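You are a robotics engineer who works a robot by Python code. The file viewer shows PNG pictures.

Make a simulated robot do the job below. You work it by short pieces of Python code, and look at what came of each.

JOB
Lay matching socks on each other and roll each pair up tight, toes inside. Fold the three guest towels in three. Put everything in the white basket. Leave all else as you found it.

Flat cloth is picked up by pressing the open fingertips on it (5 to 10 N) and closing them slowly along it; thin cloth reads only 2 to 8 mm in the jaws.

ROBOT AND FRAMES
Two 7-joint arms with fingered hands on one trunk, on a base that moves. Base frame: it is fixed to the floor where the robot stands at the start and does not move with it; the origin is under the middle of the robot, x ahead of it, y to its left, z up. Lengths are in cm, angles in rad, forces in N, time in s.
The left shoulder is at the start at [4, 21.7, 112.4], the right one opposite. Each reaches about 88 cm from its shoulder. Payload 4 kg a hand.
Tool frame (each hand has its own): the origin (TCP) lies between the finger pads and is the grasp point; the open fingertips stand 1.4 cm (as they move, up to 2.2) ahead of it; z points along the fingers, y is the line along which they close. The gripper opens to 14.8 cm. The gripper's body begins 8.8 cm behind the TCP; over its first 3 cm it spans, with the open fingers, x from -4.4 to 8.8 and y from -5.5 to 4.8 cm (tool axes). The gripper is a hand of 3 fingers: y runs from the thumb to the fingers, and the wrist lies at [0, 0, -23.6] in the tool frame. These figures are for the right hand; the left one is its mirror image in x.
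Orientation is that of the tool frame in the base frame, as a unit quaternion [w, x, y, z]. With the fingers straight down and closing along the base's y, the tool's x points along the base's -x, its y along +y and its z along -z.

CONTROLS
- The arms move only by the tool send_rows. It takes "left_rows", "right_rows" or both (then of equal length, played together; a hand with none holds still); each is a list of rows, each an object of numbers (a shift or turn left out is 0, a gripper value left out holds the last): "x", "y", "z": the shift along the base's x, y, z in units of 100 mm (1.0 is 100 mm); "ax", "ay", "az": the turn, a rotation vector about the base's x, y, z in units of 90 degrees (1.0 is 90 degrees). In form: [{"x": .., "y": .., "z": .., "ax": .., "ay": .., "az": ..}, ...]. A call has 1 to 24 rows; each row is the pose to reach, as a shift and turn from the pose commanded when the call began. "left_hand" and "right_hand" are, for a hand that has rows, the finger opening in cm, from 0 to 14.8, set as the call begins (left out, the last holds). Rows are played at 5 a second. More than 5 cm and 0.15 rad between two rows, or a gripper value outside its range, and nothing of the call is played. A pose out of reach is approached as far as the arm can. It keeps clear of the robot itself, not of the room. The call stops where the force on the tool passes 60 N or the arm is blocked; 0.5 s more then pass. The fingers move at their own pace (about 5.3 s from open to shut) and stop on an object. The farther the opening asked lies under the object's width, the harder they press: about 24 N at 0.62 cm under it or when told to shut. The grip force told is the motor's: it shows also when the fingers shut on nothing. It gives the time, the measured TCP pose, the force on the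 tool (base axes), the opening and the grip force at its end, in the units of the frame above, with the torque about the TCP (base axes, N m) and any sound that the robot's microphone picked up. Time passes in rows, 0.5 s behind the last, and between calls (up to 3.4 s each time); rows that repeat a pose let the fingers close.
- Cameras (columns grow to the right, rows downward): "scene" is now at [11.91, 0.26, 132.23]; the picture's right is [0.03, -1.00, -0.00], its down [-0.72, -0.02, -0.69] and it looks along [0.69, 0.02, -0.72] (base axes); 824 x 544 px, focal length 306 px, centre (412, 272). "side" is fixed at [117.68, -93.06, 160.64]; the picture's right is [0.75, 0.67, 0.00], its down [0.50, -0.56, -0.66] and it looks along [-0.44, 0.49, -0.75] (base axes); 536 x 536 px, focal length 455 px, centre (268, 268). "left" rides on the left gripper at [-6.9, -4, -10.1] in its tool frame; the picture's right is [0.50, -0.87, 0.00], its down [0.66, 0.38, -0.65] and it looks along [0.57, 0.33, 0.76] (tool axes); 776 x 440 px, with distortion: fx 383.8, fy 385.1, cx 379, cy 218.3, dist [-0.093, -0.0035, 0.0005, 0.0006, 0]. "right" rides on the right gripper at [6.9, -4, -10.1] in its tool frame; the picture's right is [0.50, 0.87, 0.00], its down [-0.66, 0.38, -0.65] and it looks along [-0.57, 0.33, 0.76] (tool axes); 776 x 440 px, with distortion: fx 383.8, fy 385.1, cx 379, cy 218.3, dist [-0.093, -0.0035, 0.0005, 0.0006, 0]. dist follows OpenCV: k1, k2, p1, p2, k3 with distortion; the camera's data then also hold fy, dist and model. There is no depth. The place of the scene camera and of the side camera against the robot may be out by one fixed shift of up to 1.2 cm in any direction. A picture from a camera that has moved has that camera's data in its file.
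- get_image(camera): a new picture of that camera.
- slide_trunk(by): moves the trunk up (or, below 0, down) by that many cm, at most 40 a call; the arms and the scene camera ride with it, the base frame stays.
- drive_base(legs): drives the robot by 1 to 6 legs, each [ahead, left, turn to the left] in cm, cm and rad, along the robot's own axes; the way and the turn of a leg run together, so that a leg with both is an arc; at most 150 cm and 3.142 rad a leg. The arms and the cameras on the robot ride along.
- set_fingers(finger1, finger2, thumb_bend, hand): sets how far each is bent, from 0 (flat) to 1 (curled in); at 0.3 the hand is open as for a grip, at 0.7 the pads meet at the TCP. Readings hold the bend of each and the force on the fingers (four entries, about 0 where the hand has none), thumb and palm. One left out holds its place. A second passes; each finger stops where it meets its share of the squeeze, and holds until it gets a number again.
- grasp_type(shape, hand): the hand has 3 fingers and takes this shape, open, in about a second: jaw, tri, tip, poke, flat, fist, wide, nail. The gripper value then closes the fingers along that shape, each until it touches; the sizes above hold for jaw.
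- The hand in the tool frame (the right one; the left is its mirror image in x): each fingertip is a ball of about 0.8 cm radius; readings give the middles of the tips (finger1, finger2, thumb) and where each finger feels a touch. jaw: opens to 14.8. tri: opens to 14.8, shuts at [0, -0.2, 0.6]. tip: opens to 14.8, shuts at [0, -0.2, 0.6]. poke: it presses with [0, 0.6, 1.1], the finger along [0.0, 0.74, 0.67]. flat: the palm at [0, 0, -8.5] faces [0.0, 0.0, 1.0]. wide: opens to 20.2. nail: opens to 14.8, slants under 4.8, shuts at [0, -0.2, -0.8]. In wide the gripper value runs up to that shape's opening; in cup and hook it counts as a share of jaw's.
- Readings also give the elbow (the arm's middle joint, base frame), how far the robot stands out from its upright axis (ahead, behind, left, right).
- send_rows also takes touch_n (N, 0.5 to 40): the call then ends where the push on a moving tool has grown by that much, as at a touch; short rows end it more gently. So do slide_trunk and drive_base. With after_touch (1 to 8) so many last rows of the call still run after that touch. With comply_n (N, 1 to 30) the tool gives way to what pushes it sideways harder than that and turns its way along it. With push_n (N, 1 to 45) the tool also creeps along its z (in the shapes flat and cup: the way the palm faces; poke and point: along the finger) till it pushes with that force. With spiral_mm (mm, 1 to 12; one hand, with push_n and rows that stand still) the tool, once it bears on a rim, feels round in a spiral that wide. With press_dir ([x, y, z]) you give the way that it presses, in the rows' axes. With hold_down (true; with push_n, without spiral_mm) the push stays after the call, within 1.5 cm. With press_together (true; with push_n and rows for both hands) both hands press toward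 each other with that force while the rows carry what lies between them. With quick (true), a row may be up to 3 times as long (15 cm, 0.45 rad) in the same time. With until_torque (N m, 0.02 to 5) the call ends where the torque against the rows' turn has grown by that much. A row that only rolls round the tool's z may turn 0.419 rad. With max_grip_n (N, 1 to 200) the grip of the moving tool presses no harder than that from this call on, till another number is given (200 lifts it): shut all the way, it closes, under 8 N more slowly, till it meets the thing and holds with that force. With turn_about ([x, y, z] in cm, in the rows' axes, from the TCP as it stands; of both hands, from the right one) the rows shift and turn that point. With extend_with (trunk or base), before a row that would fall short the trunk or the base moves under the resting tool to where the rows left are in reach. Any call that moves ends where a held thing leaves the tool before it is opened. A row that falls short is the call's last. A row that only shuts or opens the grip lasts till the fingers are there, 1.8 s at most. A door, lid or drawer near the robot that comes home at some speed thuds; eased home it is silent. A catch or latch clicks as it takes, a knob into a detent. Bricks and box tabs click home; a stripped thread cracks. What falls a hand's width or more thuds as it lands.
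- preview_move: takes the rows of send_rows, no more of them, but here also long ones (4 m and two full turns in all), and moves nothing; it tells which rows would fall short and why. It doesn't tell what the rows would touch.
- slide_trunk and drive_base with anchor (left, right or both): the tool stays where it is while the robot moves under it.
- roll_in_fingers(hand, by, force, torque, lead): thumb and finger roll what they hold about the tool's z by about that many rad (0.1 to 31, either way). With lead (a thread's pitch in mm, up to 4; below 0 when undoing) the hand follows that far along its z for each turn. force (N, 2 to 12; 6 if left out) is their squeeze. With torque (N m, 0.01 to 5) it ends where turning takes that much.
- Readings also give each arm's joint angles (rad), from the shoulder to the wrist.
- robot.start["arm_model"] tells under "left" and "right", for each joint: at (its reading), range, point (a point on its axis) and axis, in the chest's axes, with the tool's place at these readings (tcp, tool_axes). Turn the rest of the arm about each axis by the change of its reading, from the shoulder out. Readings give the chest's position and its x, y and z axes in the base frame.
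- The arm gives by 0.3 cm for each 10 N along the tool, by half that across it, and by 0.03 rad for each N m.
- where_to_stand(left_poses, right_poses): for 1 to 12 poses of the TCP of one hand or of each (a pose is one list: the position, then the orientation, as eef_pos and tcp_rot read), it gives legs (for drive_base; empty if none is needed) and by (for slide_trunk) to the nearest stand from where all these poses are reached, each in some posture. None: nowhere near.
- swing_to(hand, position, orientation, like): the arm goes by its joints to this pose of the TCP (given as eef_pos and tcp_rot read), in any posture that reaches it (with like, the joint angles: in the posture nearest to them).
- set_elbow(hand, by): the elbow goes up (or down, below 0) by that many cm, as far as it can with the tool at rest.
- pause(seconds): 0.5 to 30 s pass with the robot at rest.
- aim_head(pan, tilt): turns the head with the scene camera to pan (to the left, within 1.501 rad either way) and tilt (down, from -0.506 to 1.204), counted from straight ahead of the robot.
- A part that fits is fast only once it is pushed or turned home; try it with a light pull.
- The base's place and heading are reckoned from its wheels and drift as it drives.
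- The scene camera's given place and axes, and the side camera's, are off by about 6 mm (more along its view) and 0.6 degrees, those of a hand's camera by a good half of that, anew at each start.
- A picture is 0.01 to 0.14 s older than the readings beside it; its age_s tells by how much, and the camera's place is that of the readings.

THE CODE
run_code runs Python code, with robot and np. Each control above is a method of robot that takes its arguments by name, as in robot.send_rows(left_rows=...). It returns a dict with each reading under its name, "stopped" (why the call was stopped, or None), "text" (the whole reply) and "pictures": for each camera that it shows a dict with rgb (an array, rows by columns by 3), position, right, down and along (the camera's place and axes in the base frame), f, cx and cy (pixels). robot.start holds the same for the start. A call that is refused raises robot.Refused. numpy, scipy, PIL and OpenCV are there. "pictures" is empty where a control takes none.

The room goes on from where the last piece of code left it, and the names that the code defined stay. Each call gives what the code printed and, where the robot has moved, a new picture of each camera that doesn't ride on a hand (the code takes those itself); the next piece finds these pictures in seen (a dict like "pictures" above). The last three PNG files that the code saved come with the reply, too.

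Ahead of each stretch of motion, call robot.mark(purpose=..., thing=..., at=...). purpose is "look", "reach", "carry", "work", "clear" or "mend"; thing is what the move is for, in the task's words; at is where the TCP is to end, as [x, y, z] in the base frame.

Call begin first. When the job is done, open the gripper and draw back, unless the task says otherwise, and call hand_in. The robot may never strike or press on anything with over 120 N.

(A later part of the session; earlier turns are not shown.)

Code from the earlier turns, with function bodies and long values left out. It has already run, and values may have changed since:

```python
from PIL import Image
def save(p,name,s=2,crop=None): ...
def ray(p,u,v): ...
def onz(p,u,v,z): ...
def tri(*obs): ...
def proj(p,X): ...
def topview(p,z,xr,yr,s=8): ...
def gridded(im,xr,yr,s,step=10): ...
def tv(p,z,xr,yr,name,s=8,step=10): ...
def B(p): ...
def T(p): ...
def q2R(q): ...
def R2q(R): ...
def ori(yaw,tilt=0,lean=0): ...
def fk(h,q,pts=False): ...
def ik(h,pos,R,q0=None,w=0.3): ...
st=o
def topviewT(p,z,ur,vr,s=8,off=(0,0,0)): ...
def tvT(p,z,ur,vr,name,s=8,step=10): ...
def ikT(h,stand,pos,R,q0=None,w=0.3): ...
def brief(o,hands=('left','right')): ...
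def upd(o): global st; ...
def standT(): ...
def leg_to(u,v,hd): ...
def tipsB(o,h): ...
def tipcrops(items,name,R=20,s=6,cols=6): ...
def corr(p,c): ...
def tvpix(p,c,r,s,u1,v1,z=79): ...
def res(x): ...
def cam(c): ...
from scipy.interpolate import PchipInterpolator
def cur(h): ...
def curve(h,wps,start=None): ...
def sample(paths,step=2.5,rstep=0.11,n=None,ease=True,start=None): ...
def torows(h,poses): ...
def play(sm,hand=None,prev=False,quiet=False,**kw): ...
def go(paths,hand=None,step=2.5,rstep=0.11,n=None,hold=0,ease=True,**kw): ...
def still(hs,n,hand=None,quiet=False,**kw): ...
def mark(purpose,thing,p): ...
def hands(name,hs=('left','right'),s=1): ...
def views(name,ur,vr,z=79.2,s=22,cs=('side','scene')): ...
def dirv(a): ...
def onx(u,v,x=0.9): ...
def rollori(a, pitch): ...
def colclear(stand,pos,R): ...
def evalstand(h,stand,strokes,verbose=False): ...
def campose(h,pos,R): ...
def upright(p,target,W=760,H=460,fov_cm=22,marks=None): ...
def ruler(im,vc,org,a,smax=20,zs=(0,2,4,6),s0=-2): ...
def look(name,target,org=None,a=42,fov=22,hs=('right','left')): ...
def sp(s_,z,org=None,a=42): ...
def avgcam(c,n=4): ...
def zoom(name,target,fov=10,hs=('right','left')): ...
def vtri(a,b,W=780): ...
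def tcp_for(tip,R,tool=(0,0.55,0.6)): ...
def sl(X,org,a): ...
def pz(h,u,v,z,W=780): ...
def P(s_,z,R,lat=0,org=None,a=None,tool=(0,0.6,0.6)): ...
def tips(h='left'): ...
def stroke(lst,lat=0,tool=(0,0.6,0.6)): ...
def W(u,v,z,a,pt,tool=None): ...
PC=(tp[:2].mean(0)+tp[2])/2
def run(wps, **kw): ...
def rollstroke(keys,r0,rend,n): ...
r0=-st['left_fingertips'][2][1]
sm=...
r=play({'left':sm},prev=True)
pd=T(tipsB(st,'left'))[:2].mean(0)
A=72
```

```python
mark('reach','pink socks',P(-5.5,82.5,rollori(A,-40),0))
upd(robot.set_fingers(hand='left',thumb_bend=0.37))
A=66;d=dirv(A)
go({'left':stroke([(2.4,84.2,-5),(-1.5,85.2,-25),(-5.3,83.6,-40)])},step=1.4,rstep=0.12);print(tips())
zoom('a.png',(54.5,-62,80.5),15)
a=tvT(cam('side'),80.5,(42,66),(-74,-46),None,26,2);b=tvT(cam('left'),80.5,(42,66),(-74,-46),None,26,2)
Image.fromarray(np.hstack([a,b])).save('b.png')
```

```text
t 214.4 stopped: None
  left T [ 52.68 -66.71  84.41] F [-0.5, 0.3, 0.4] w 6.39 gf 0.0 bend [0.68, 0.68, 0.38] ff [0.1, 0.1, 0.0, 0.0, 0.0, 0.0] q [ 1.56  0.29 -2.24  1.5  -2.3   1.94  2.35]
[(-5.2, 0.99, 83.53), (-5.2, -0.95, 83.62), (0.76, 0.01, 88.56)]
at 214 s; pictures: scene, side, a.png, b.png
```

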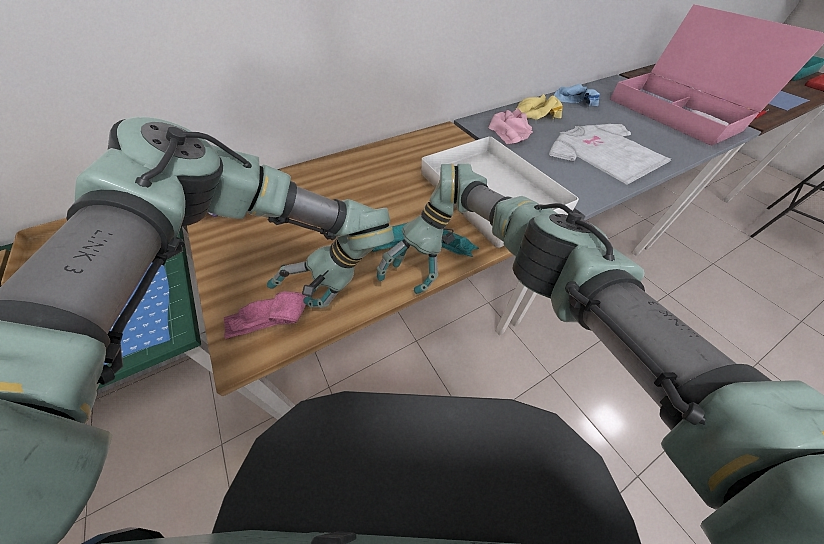

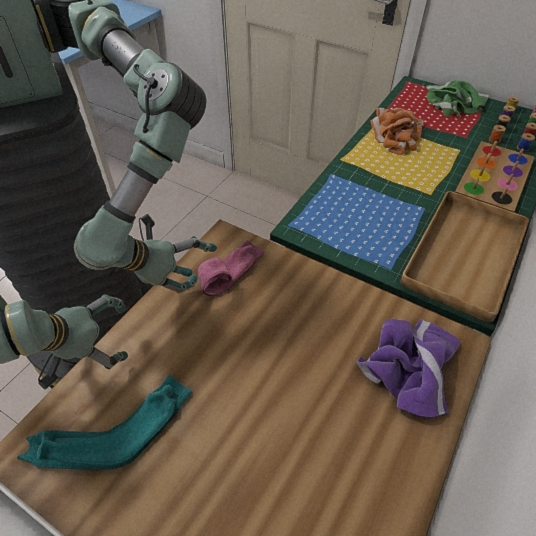

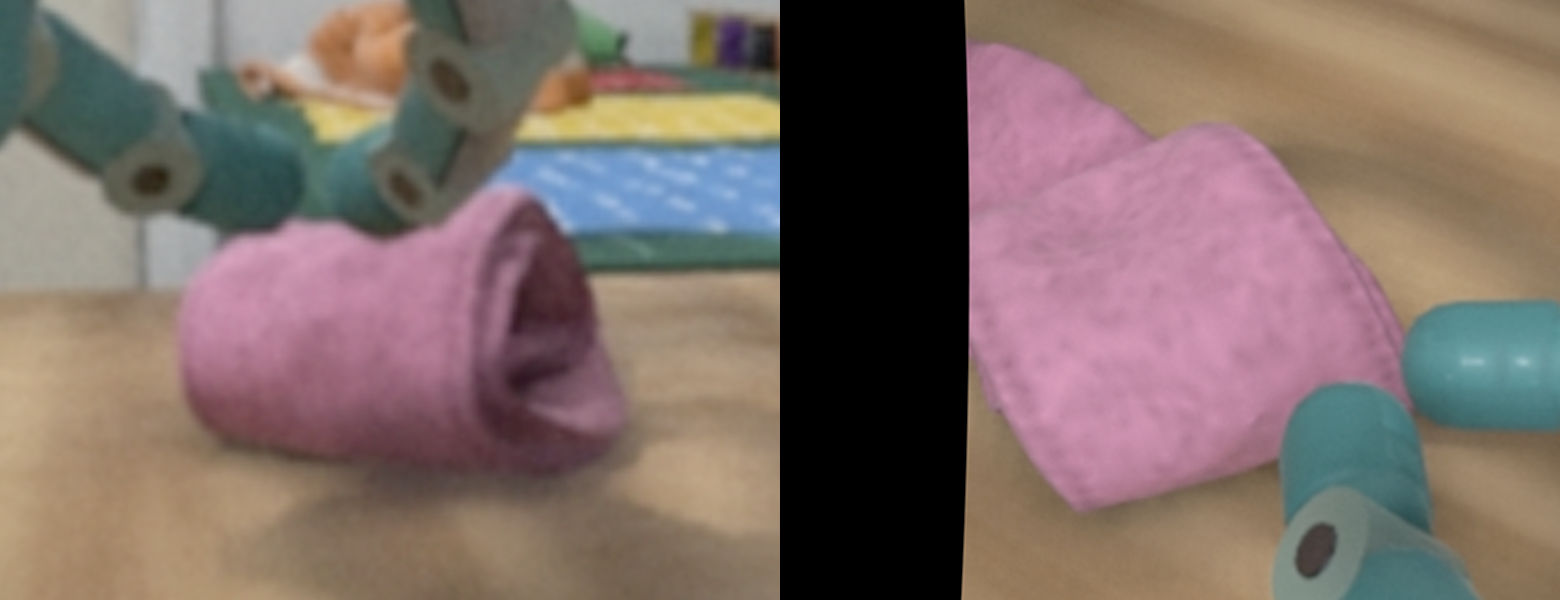

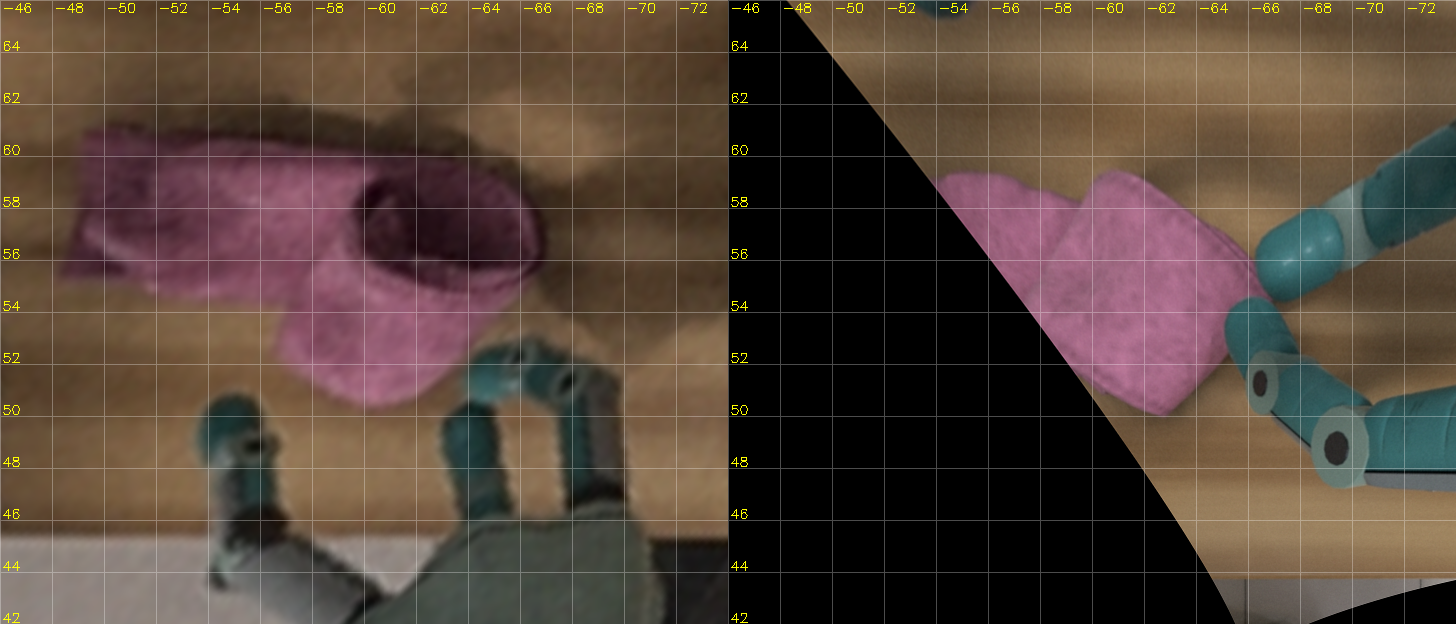

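```python
nt=np.array([54.4,-61.8,0]);A=55;d=dirv(A)
mark('reach','pink socks',P(-4.2,79,rollori(A,-42),0))
upd(robot.set_fingers(hand='left',thumb_bend=0.405))
go({'left':stroke([(-5.3,81.6,-41),(-5.1,79.5,-42),(-4.0,79.0,-42)])},step=1.0,quiet=True);print(tips())
r0=-st['left_fingertips'][2][1]
sm=rollstroke([(0,1.3,0,83.7,-42,55),(4,1.2,0,82.8,-38,55),(8,1.3,0,81.9,-32,56),(11,1.6,.05,81.6,-22,58),(14,2.1,.2,81.6,-5,62),(17,3.0,.6,81.9,15,68),(20,4.3,1.3,82.2,33,75),(24,5.9,2.3,82.1,48,82)],r0,1.8,24)
r=play({'left':sm},prev=True)
if 'every row' in r['text']:
    mark('work','pink socks',sm[-1][0])
    play({'left':sm},hand={'left':1.8},max_grip_n=9);print(tips())
    zoom('a.png',(55.7,-57.5,81.5),15)
    views('b.png',(44,68),(-70,-42),z=80,s=26)
```

```text
[(-3.99, 1.0, 78.9), (-4.0, -0.94, 78.98), (1.37, -0.01, 83.69)]
24 rows; every row is in reach
left fingertips at the last pose, as now bent (base frame): [[64.2, -46.2, 83.9], [66.2, -46.1, 83.9], [64.9, -41.3, 78.6]]
t 223.6 stopped: None
  left T [ 55.75 -56.4   83.92] F [0.6, -0.7, -0.2] w 1.5 gf 0.2 bend [0.7, 0.69, 0.63] ff [0.0, 0.0, 0.0, 0.0, 0.0, 0.1] q [ 0.89  1.3  -1.43  1.58 -0.96  0.79  1.41]
[(4.33, 2.22, 83.87), (4.9, 0.9, 83.84), (6.07, 2.46, 82.14)]
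at 224 s; pictures: scene, side, a.png, b.png
```

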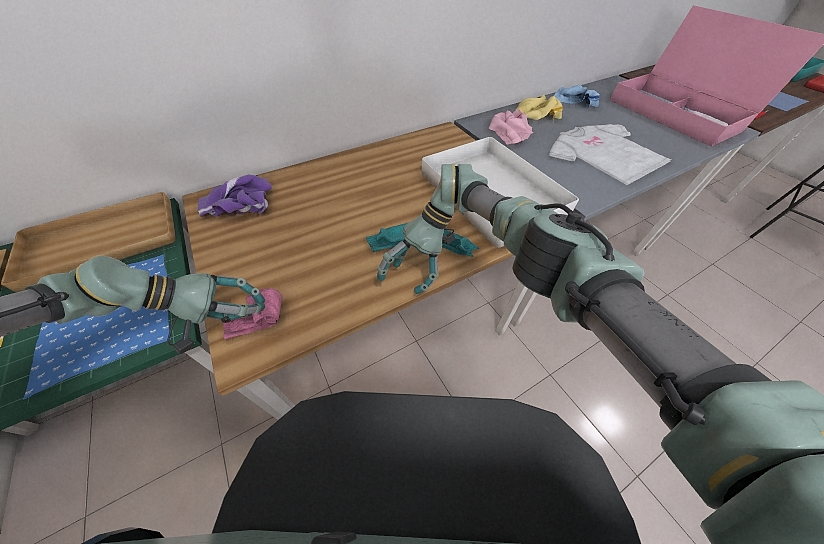

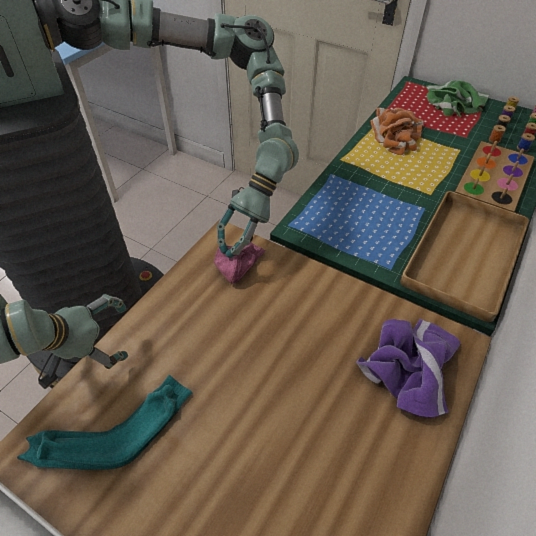

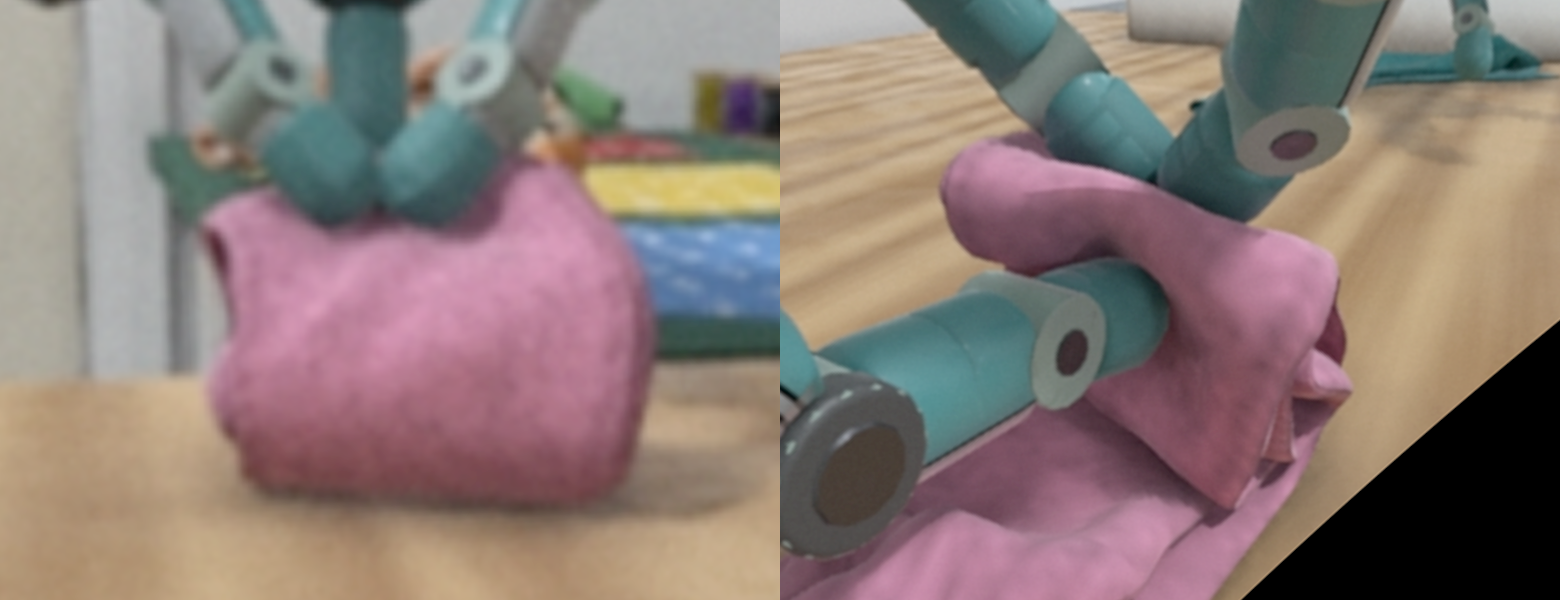

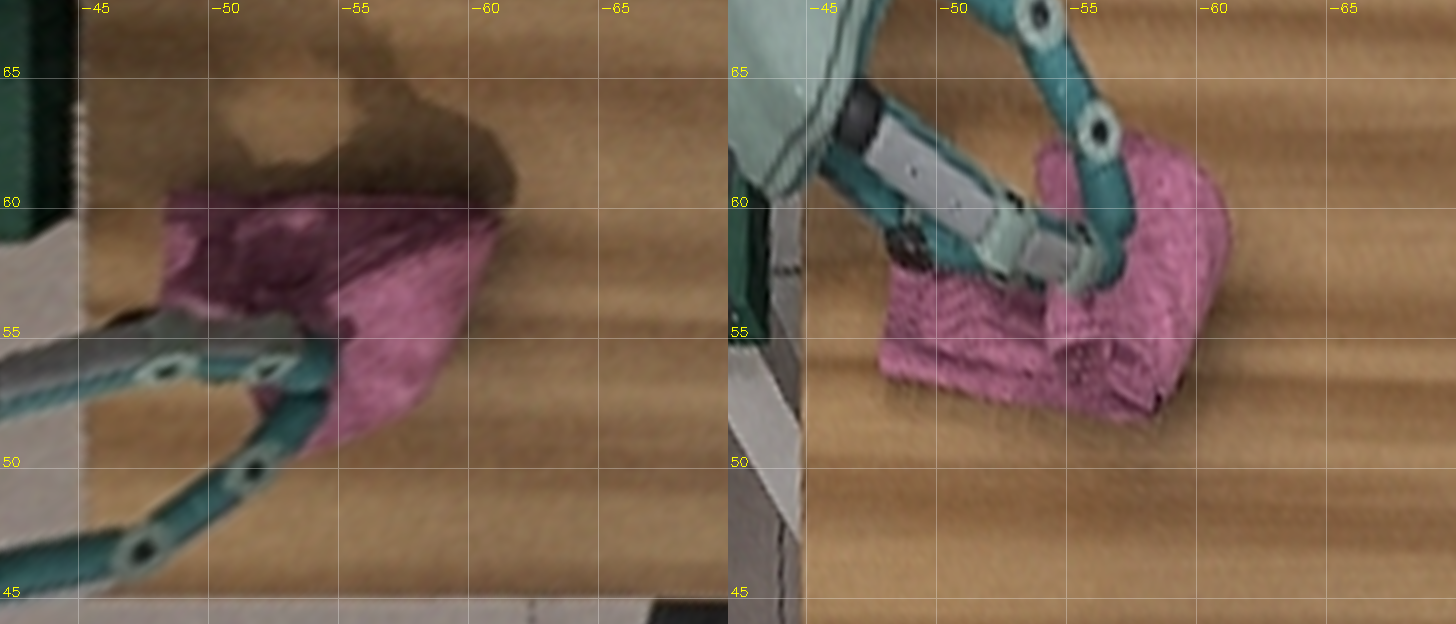

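```python
print(cur('left')[0], cur('right')[0], standT())
print(tipsB(st,'left'))
views('v.png',(40,80),(-125,-40),78.0,10)
```

```text
[ 55.74777858 -56.39669923  83.92      ] [ 47.74799309 -87.09346506  83.67      ] (np.float64(-1.97), np.float64(-62.25), np.float64(-32.72), 122.06)
[[ 64.51367537 -46.00660765  83.86509838]
 [ 65.94692357 -46.03642565  83.84483821]
 [ 65.0157656  -44.3268878   82.13925174]]
at 224 s; pictures: v.png
```

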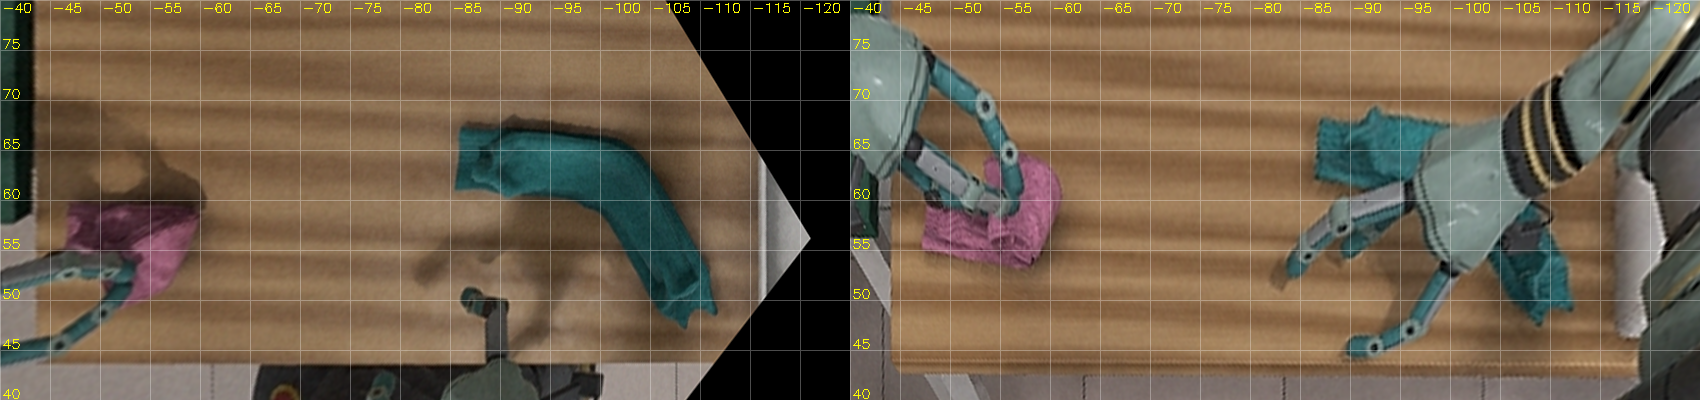

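```python
zoom('z.png',(55.8,-55,80.5),fov=22)
```

```text
at 224 s; pictures: z.png
```

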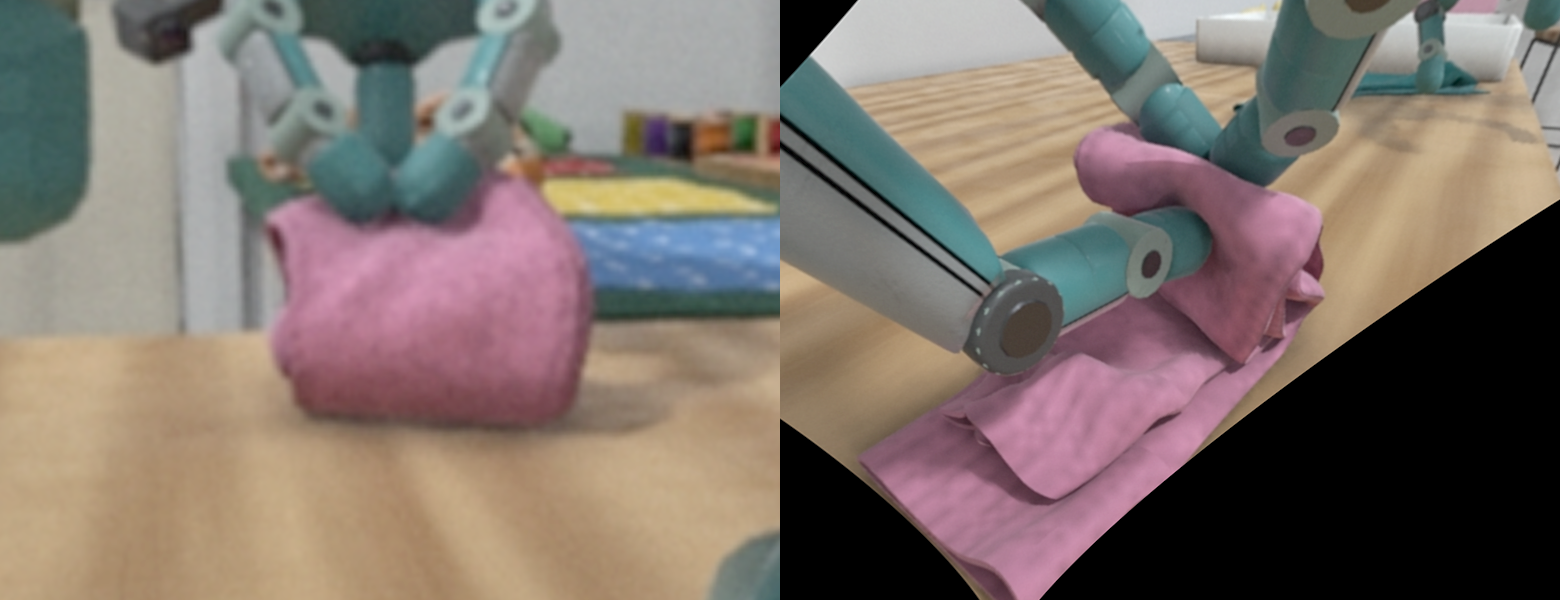

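```python
print(PC)
PD=(0,0.45,0.6)
wps=[W(55.85,-56.8,83.7,82,35,PD),W(55.9,-56.5,83.4,83,18,PD),W(55.9,-56.5,83.3,84,2,PD),W(55.9,-57.0,84.4,84,-12,PD),W(55.6,-60.3,84.2,84,-28,PD)]
go({'left':wps},step=0.9,rstep=0.12,prev=True)
mark('work','pink socks',wps[-1][0])
upd(robot.set_fingers(finger1=0.68,finger2=0.68,thumb_bend=0.405,hand='left'))
print(T(tipsB(st,'left')))
run(wps)
print(T(tipsB(st,'left')))
zoom('z.png',(55.8,-55,80.5),fov=22)
views('v.png',(44,70),(-70,-40),79.5,22)
```

```text
[ 0.01  -0.435  0.535]
15 rows; every row is in reach
left fingertips at the last pose, as now bent (base frame): [[65.0, -49.2, 84.3], [66.5, -49.1, 84.2], [65.5, -47.1, 85.4]]
[[ 54.58293673 -57.17478478  83.99495091]
 [ 56.52014088 -57.2509843   83.97668308]
 [ 56.0784135  -53.34126402  79.46958155]]
t 229.0 stopped: None
  left T [ 55.67 -60.2   84.91] F [-0.9, -0.3, 0.0] w 5.68 gf 0.1 bend [0.68, 0.68, 0.41] ff [0.1, 0.1, 0.0, 0.0, 0.0, 0.1] q [ 1.55  0.61 -2.09  1.55 -2.23  1.85  2.42]
[[ 54.62033903 -60.369897    84.03600563]
 [ 56.58046442 -60.47340573  84.26923165]
 [ 56.3097652  -54.16551428  87.43494286]]
at 229 s; pictures: scene, side, z.png, v.png
```

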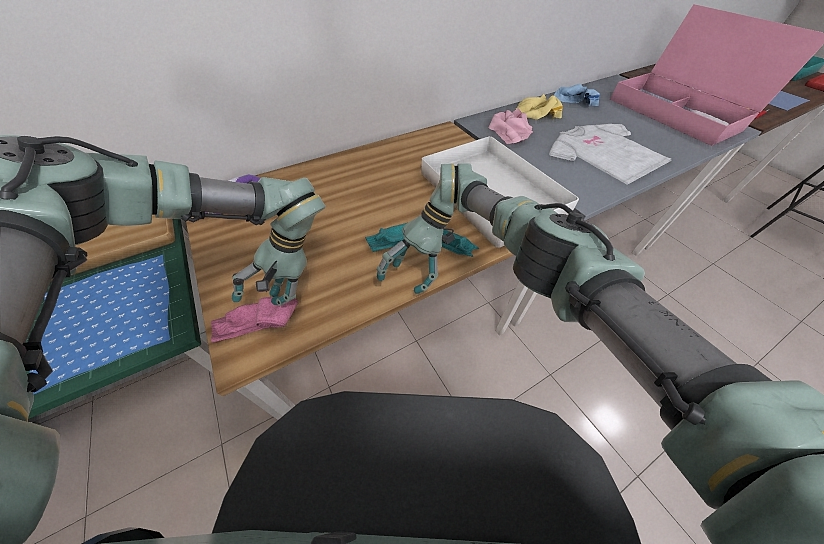

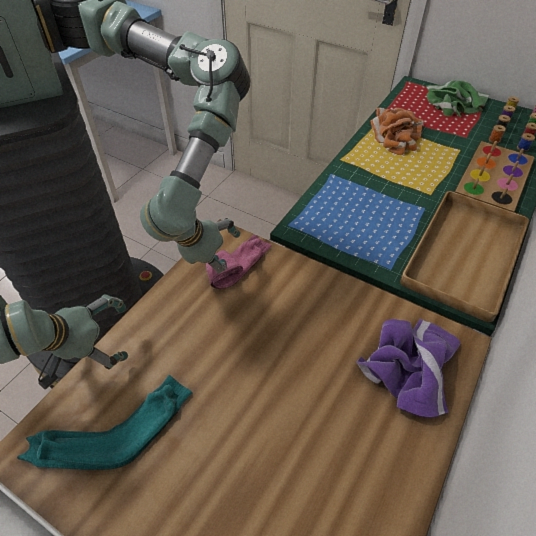

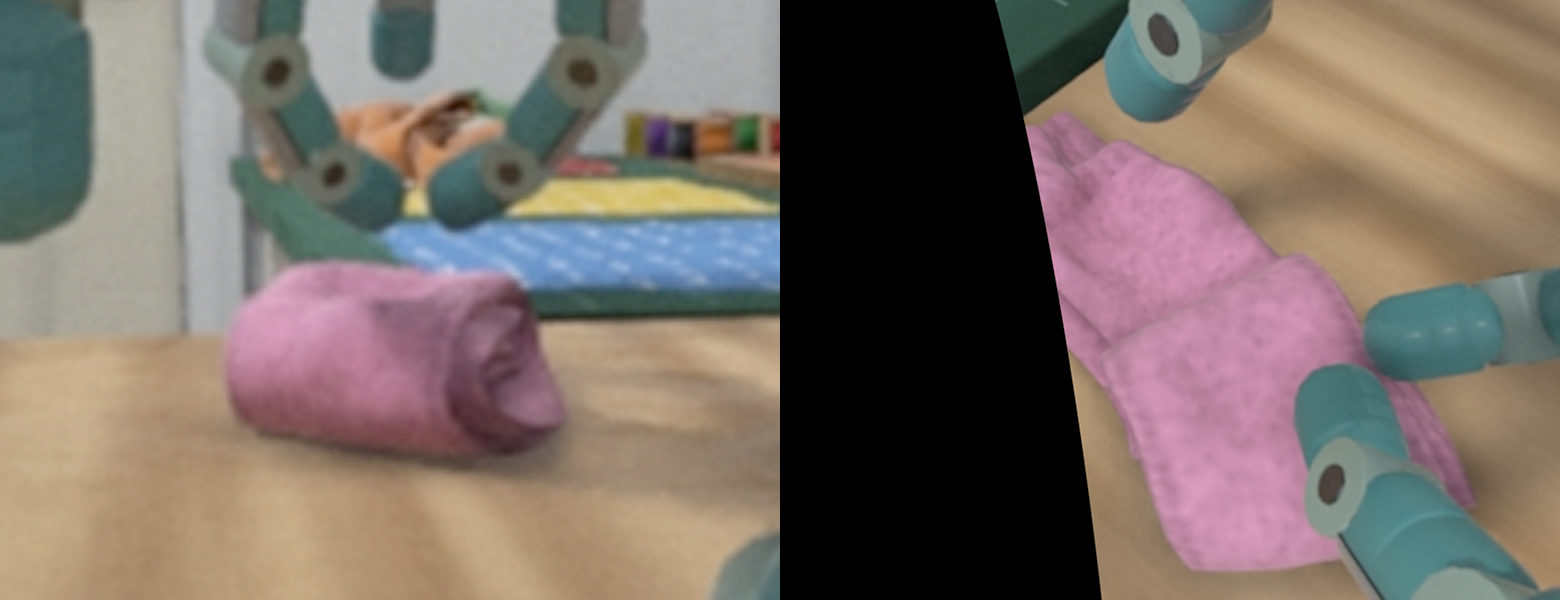

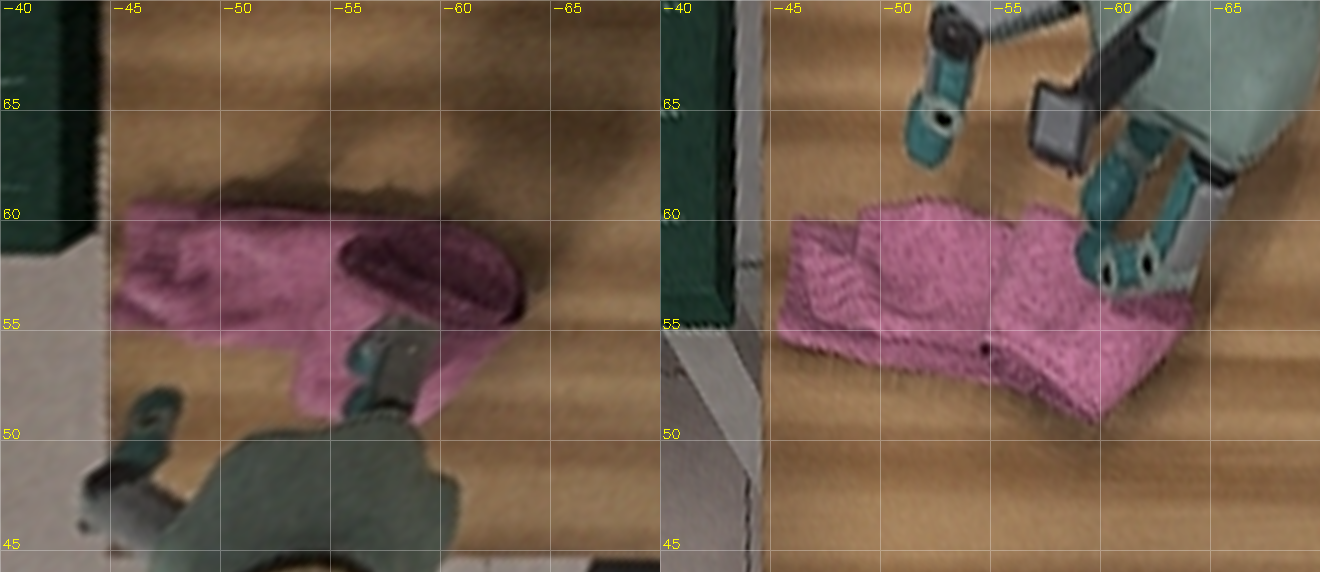

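```python
for px,z in [((228,370),79.6),((445,385),79.7),((480,452),78.1),((260,428),78.1),((565,415),78.5)]:
    print(px,pz('right',px[0],px[1],z))
for px,z in [((1105-780,355),81),((1300-780,257),81),((1190-780,568),79.8),((1470-780,500),79.8)]:
    print(px,pz('left',px[0],px[1],z))
im=np.hstack([tvT(cam('left'),z,(44,70),(-70,-40),None,22,5) for z in (79.7,81.0)]);Image.fromarray(im).save('l.png')
```

```text
(228, 370) [ 50.92 -59.99  79.6 ]
(445, 385) [ 55.77 -63.17  79.7 ]
(480, 452) [ 56.59 -63.31  78.1 ]
(260, 428) [ 51.69 -59.99  78.1 ]
(565, 415) [ 59.13 -61.51  78.5 ]
(325, 355) [ 40.23 -39.48  81.  ]
(520, 257) [ 44.78 -40.12  81.  ]
(410, 568) [ 39.02 -45.74  79.8 ]
(690, 500) [ 44.05 -49.32  79.8 ]
at 229 s; pictures: l.png
```

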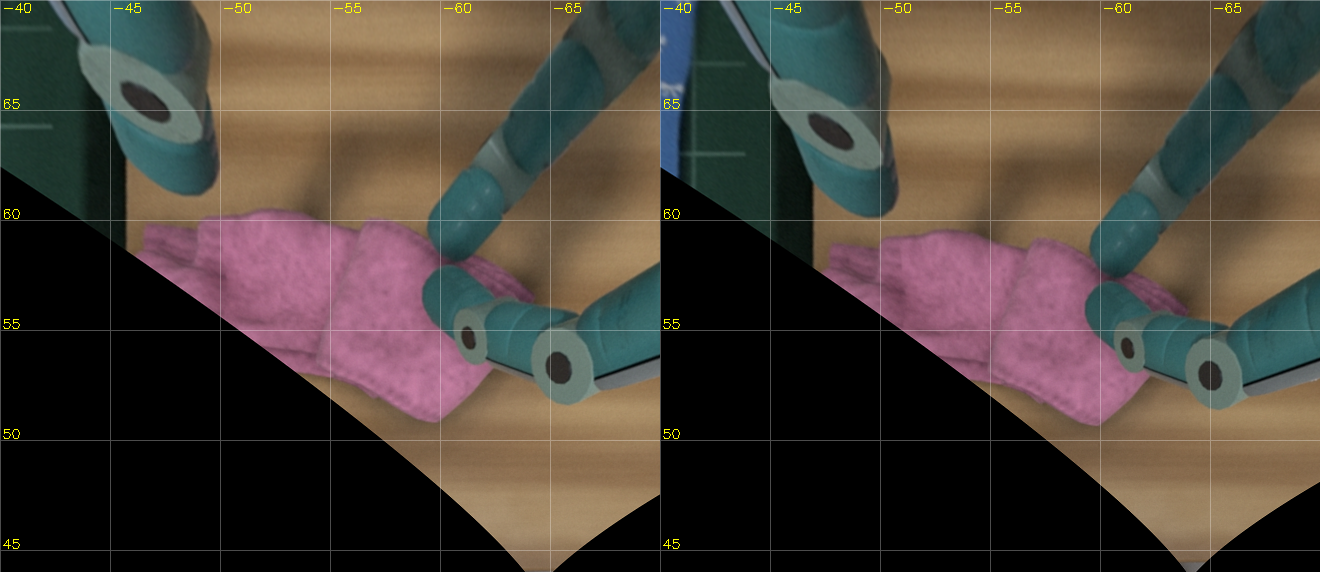

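```python
nt=np.array([56.0,-55.9]);A=76
keys=[(0,-3.2,0.55,83.7,-42,64),(4,-3.0,0.5,82.8,-38,64),(8,-2.8,0.5,81.9,-32,65),(11,-2.5,0.5,81.5,-24,66),(14,-2.0,0.5,81.5,-10,68),(18,-0.6,0.5,82.0,12,71),(22,1.5,0.5,82.3,32,75),(26,3.7,0.4,81.9,45,79),(30,5.3,0.3,81.0,50,82)]
sm=rollstroke(keys,6.26,1.6,30)
R0=rollori(64,-42);p0=P(-3.2,83.7,R0,0.55,tool=(0,-6.26,0.6))
R1=rollori(70,-36);p1=P(-8.6,82.3,R1,1.4,tool=(0,0.6,0.6))
print(p0,p1,[ (p+R.apply((0,0.6,0.6))).round(1) for p,R in sm[::3]])
go({'left':[(p1,R1),(p0,R0)]},step=1.0,prev=True)
play({'left':[(p1,R1),(p0,R0)]+sm},prev=True)
```

```text
[ 52.47685021 -63.41400339  79.9571293 ] [ 52.60645711 -63.78111869  83.13808135] [array([ 52.6, -63.3,  79.1]), array([ 52.8, -62.8,  79.3]), array([ 53.1, -62.2,  79.4]), array([ 53.4, -61.6,  79.7]), array([ 53.8, -60.8,  80.7]), array([ 54.3, -59.4,  81.7]), array([ 54.8, -57.9,  82.8]), array([ 55.4, -56.1,  83.5]), array([ 56. , -54.3,  83.5]), array([ 56.5, -52.8,  83.2])]
10 rows; every row is in reach
left fingertips at the last pose, as now bent (base frame): [[62.2, -52.6, 79.1], [64.1, -53.0, 79.2], [64.5, -47.8, 83.9]]
32 rows; every row is in reach
left fingertips at the last pose, as now bent (base frame): [[64.3, -40.9, 82.7], [66.3, -40.8, 82.6], [65.1, -36.3, 77.2]]
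at 229 s; pictures: scene, side
```

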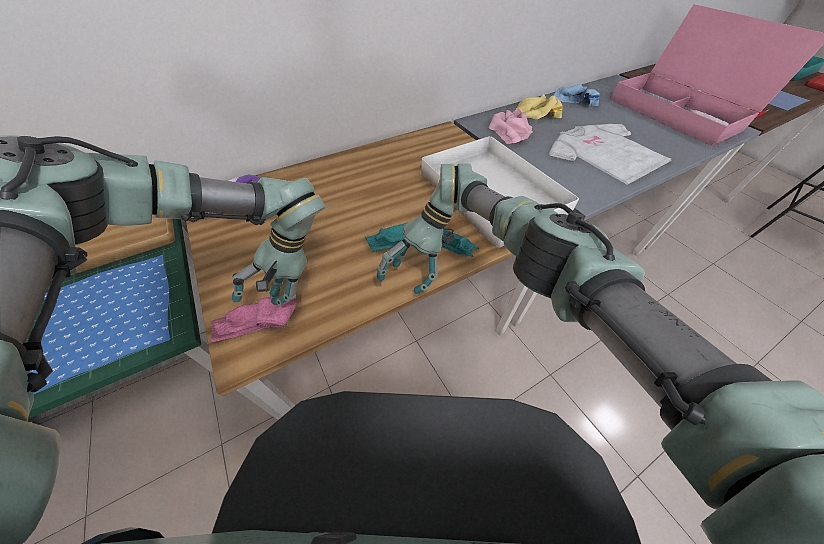

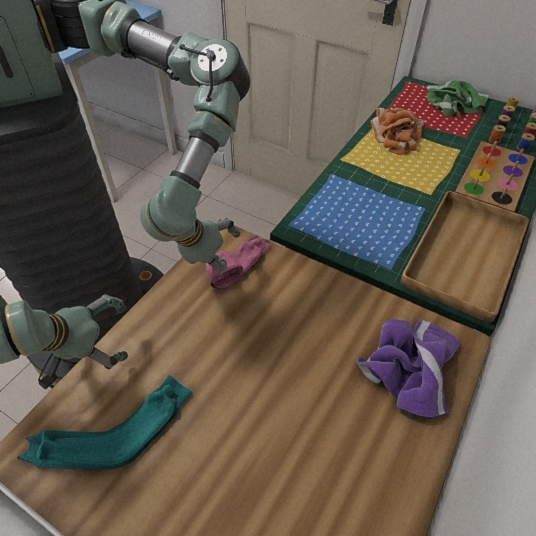

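```python
print(cur('left')[0])
mark('reach','pink socks',p0)
go({'left':[(p1,R1),(p0,R0)]},step=1.0)
print(T(tipsB(st,'left')))
mark('work','pink socks',sm[-1][0])
play({'left':sm},hand={'left':1.5},max_grip_n=9)
print(T(tipsB(st,'left')))
zoom('z.png',(56.3,-52,80.5),fov=22)
views('v.png',(44,70),(-68,-38),79.5,22)
```

```text
[ 55.67499982 -60.19691018  84.91      ]
t 231.7 stopped: None
  left T [ 52.45 -63.42  79.95] F [-1.0, -0.3, 0.9] w 5.68 gf 0.1 bend [0.68, 0.68, 0.41] ff [0.0, 0.1, 0.0, 0.0, 0.0, 0.0] q [ 1.47  0.32 -2.27  1.52 -2.39  1.9   2.4 ]
[[ 51.49814674 -63.02935583  79.03538001]
 [ 53.2794302  -63.84961831  79.28316759]
 [ 54.77125101 -58.68378924  83.86281612]]
t 239.0 stopped: None
  left T [ 56.89 -51.2   82.54] F [0.5, -0.8, 0.5] w 1.46 gf 0.1 bend [0.66, 0.66, 0.66] ff [0.1, 0.0, 0.0, 0.0, 0.0, 0.0] q [ 0.83  1.32 -1.46  1.4  -0.76  0.94  1.07]
[[ 55.44901226 -51.93394921  82.82260826]
 [ 58.09522527 -52.28920972  82.7752095 ]
 [ 56.95931799 -50.62678666  80.85646923]]
at 239 s; pictures: scene, side, z.png, v.png
```

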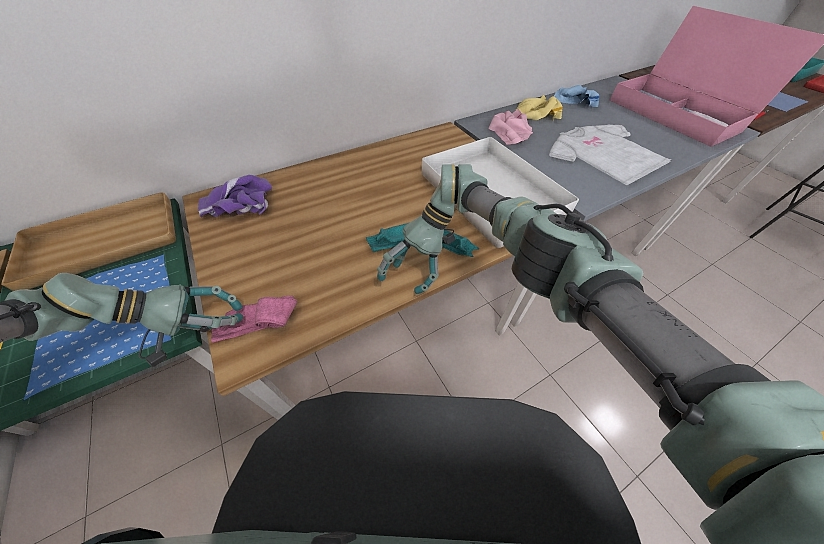

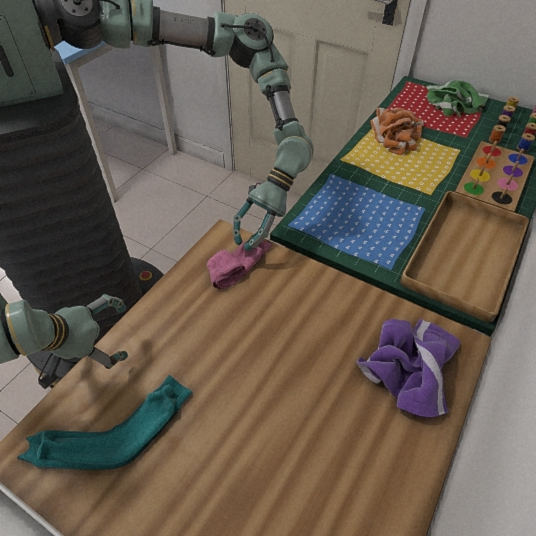

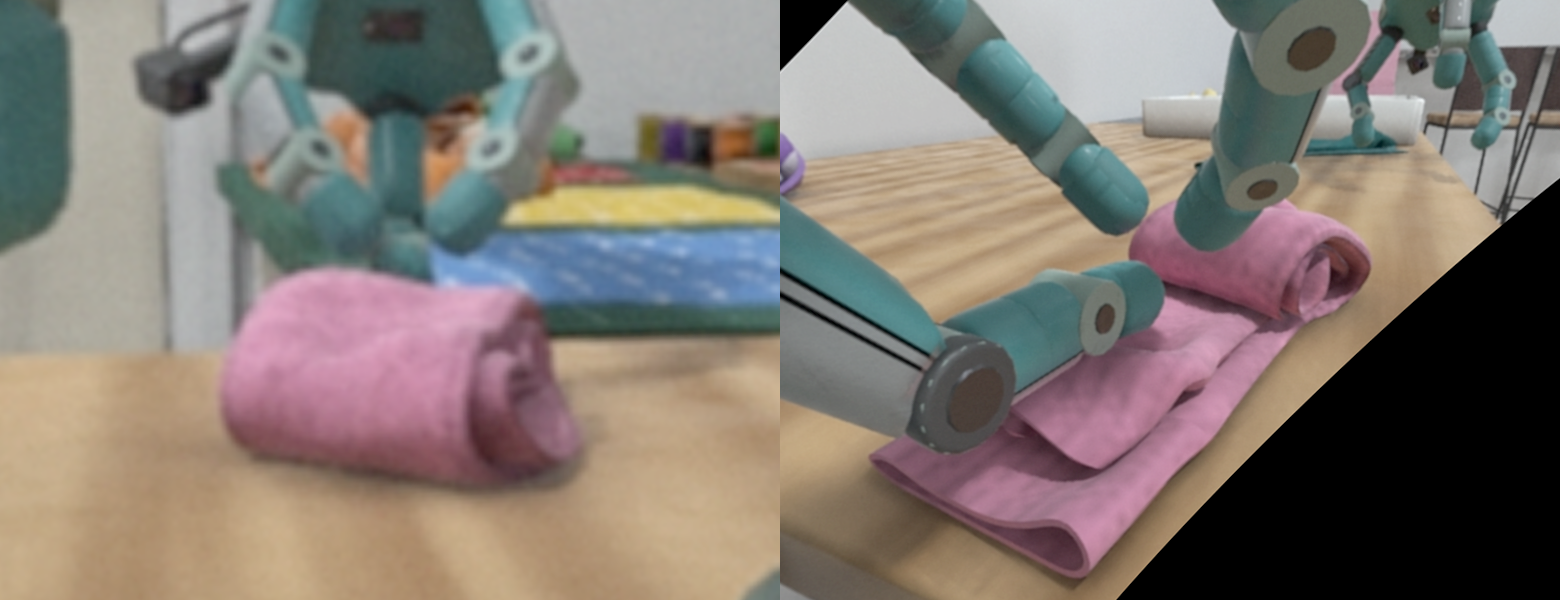

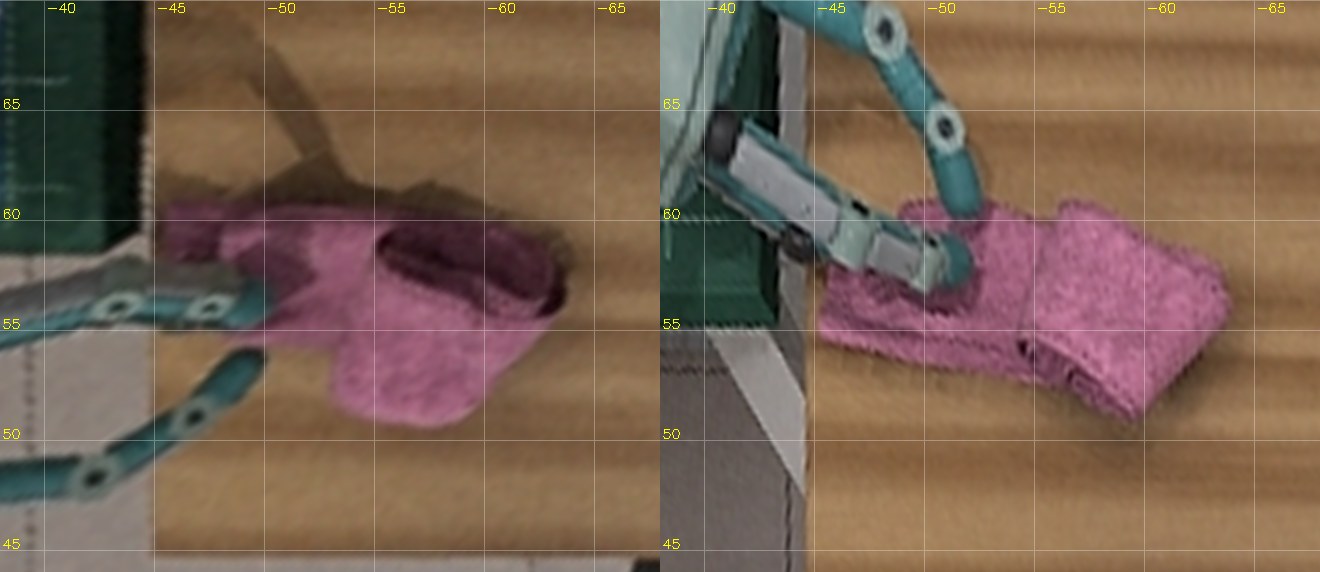

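```python
nt=np.array([56.1,-55.5]);A=76
Rg=rollori(62,-12.6);pg=P(-2.8,80.4,Rg,0.5,tool=(0,-5.6,0.6))
wps=[(np.array([56.8,-51.0,84.8]),rollori(80,40)),(np.array([55.2,-56.5,86.3]),rollori(71,12)),(pg+[0,0,5.0],Rg)]
mark('mend','pink socks',pg)
go({'left':wps},step=1.5,rstep=0.13)
upd(robot.set_fingers(finger1=0.68,finger2=0.68,thumb_bend=0.44,hand='left'))
go({'left':[(pg,Rg)]},step=0.9)
print(tips())
def pinchkeys(s_,lat,z,a,r0,rend,n,zp=79.05,ds=0.0):
    out=[]
    for k in range(1,n+1):
        r_=max(rend,r0-0.28*k);d=r_+0.5
        pt=-np.degrees(np.arcsin(min(0.9,(z-zp)/d)));R=rollori(a,pt)
        out.append((P(s_+ds*k/n,z,R,lat,tool=(0,-r_,0.6)),R))
    return out
sm=pinchkeys(-2.8,0.5,80.4,62,5.6,1.6,17,ds=0.3)
mark('work','pink socks',sm[-1][0])
play({'left':sm},hand={'left':0.3},max_grip_n=11)
print(tips())
zoom('z.png',(55,-58,80.5),fov=18)
```

```text
t 242.2 stopped: None
  left T [ 52.31 -63.07  84.77] F [-0.5, 0.2, -0.4] w 1.46 gf 0.1 bend [0.66, 0.66, 0.66] ff [0.0, 0.0, 0.0, 0.0, 0.1, 0.0] q [ 1.5   0.76 -1.94  1.84 -2.33  1.66  2.29]
t 245.8 stopped: None
  left T [ 52.32 -63.1   79.75] F [-0.6, -0.7, 0.4] w 4.76 gf 0.0 bend [0.68, 0.68, 0.45] ff [0.0, 0.0, 0.1, 0.1, 0.0, 0.0] q [ 1.39  0.73 -1.93  1.75 -2.37  1.59  2.32]
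[(-8.57, 2.98, 79.05), (-8.95, 0.94, 79.04), (-2.84, 0.51, 80.42)]
t 249.9 stopped: None
  left T [ 54.27 -59.21  79.85] F [-0.2, -0.6, 1.1] w 0.51 gf 9.4 bend [0.71, 0.7, 0.67] ff [0.0, 0.0, 0.0, 0.1, 0.0, 0.0] q [ 1.46  0.48 -2.22  1.63 -2.52  1.89  2.35]
[(-3.97, 1.4, 79.16), (-4.29, 0.32, 79.17), (-2.61, 0.49, 80.23)]
at 250 s; pictures: scene, side, z.png
```

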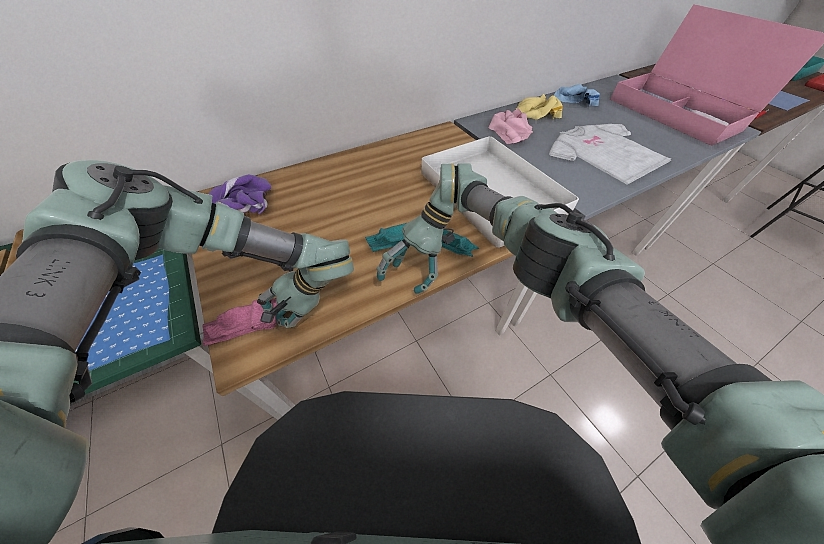

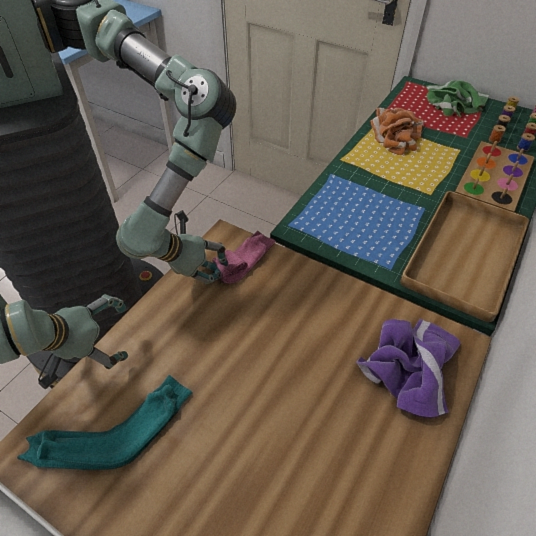

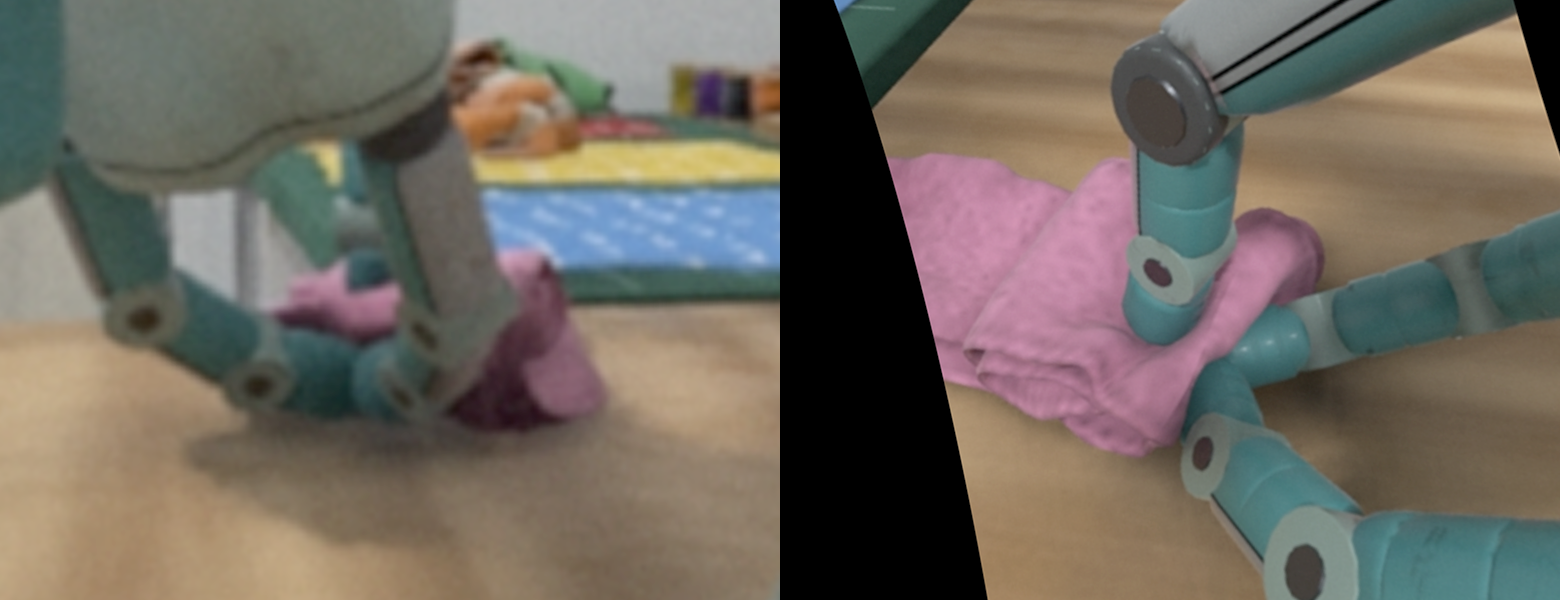

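```python
views('v.png',(44,70),(-68,-38),79.0,22)
im=np.hstack([tvT(cam('left'),z,(44,70),(-68,-38),None,22,5) for z in (79.0,80.5)]);Image.fromarray(im).save('l.png')
```

```text
at 250 s; pictures: v.png, l.png
```

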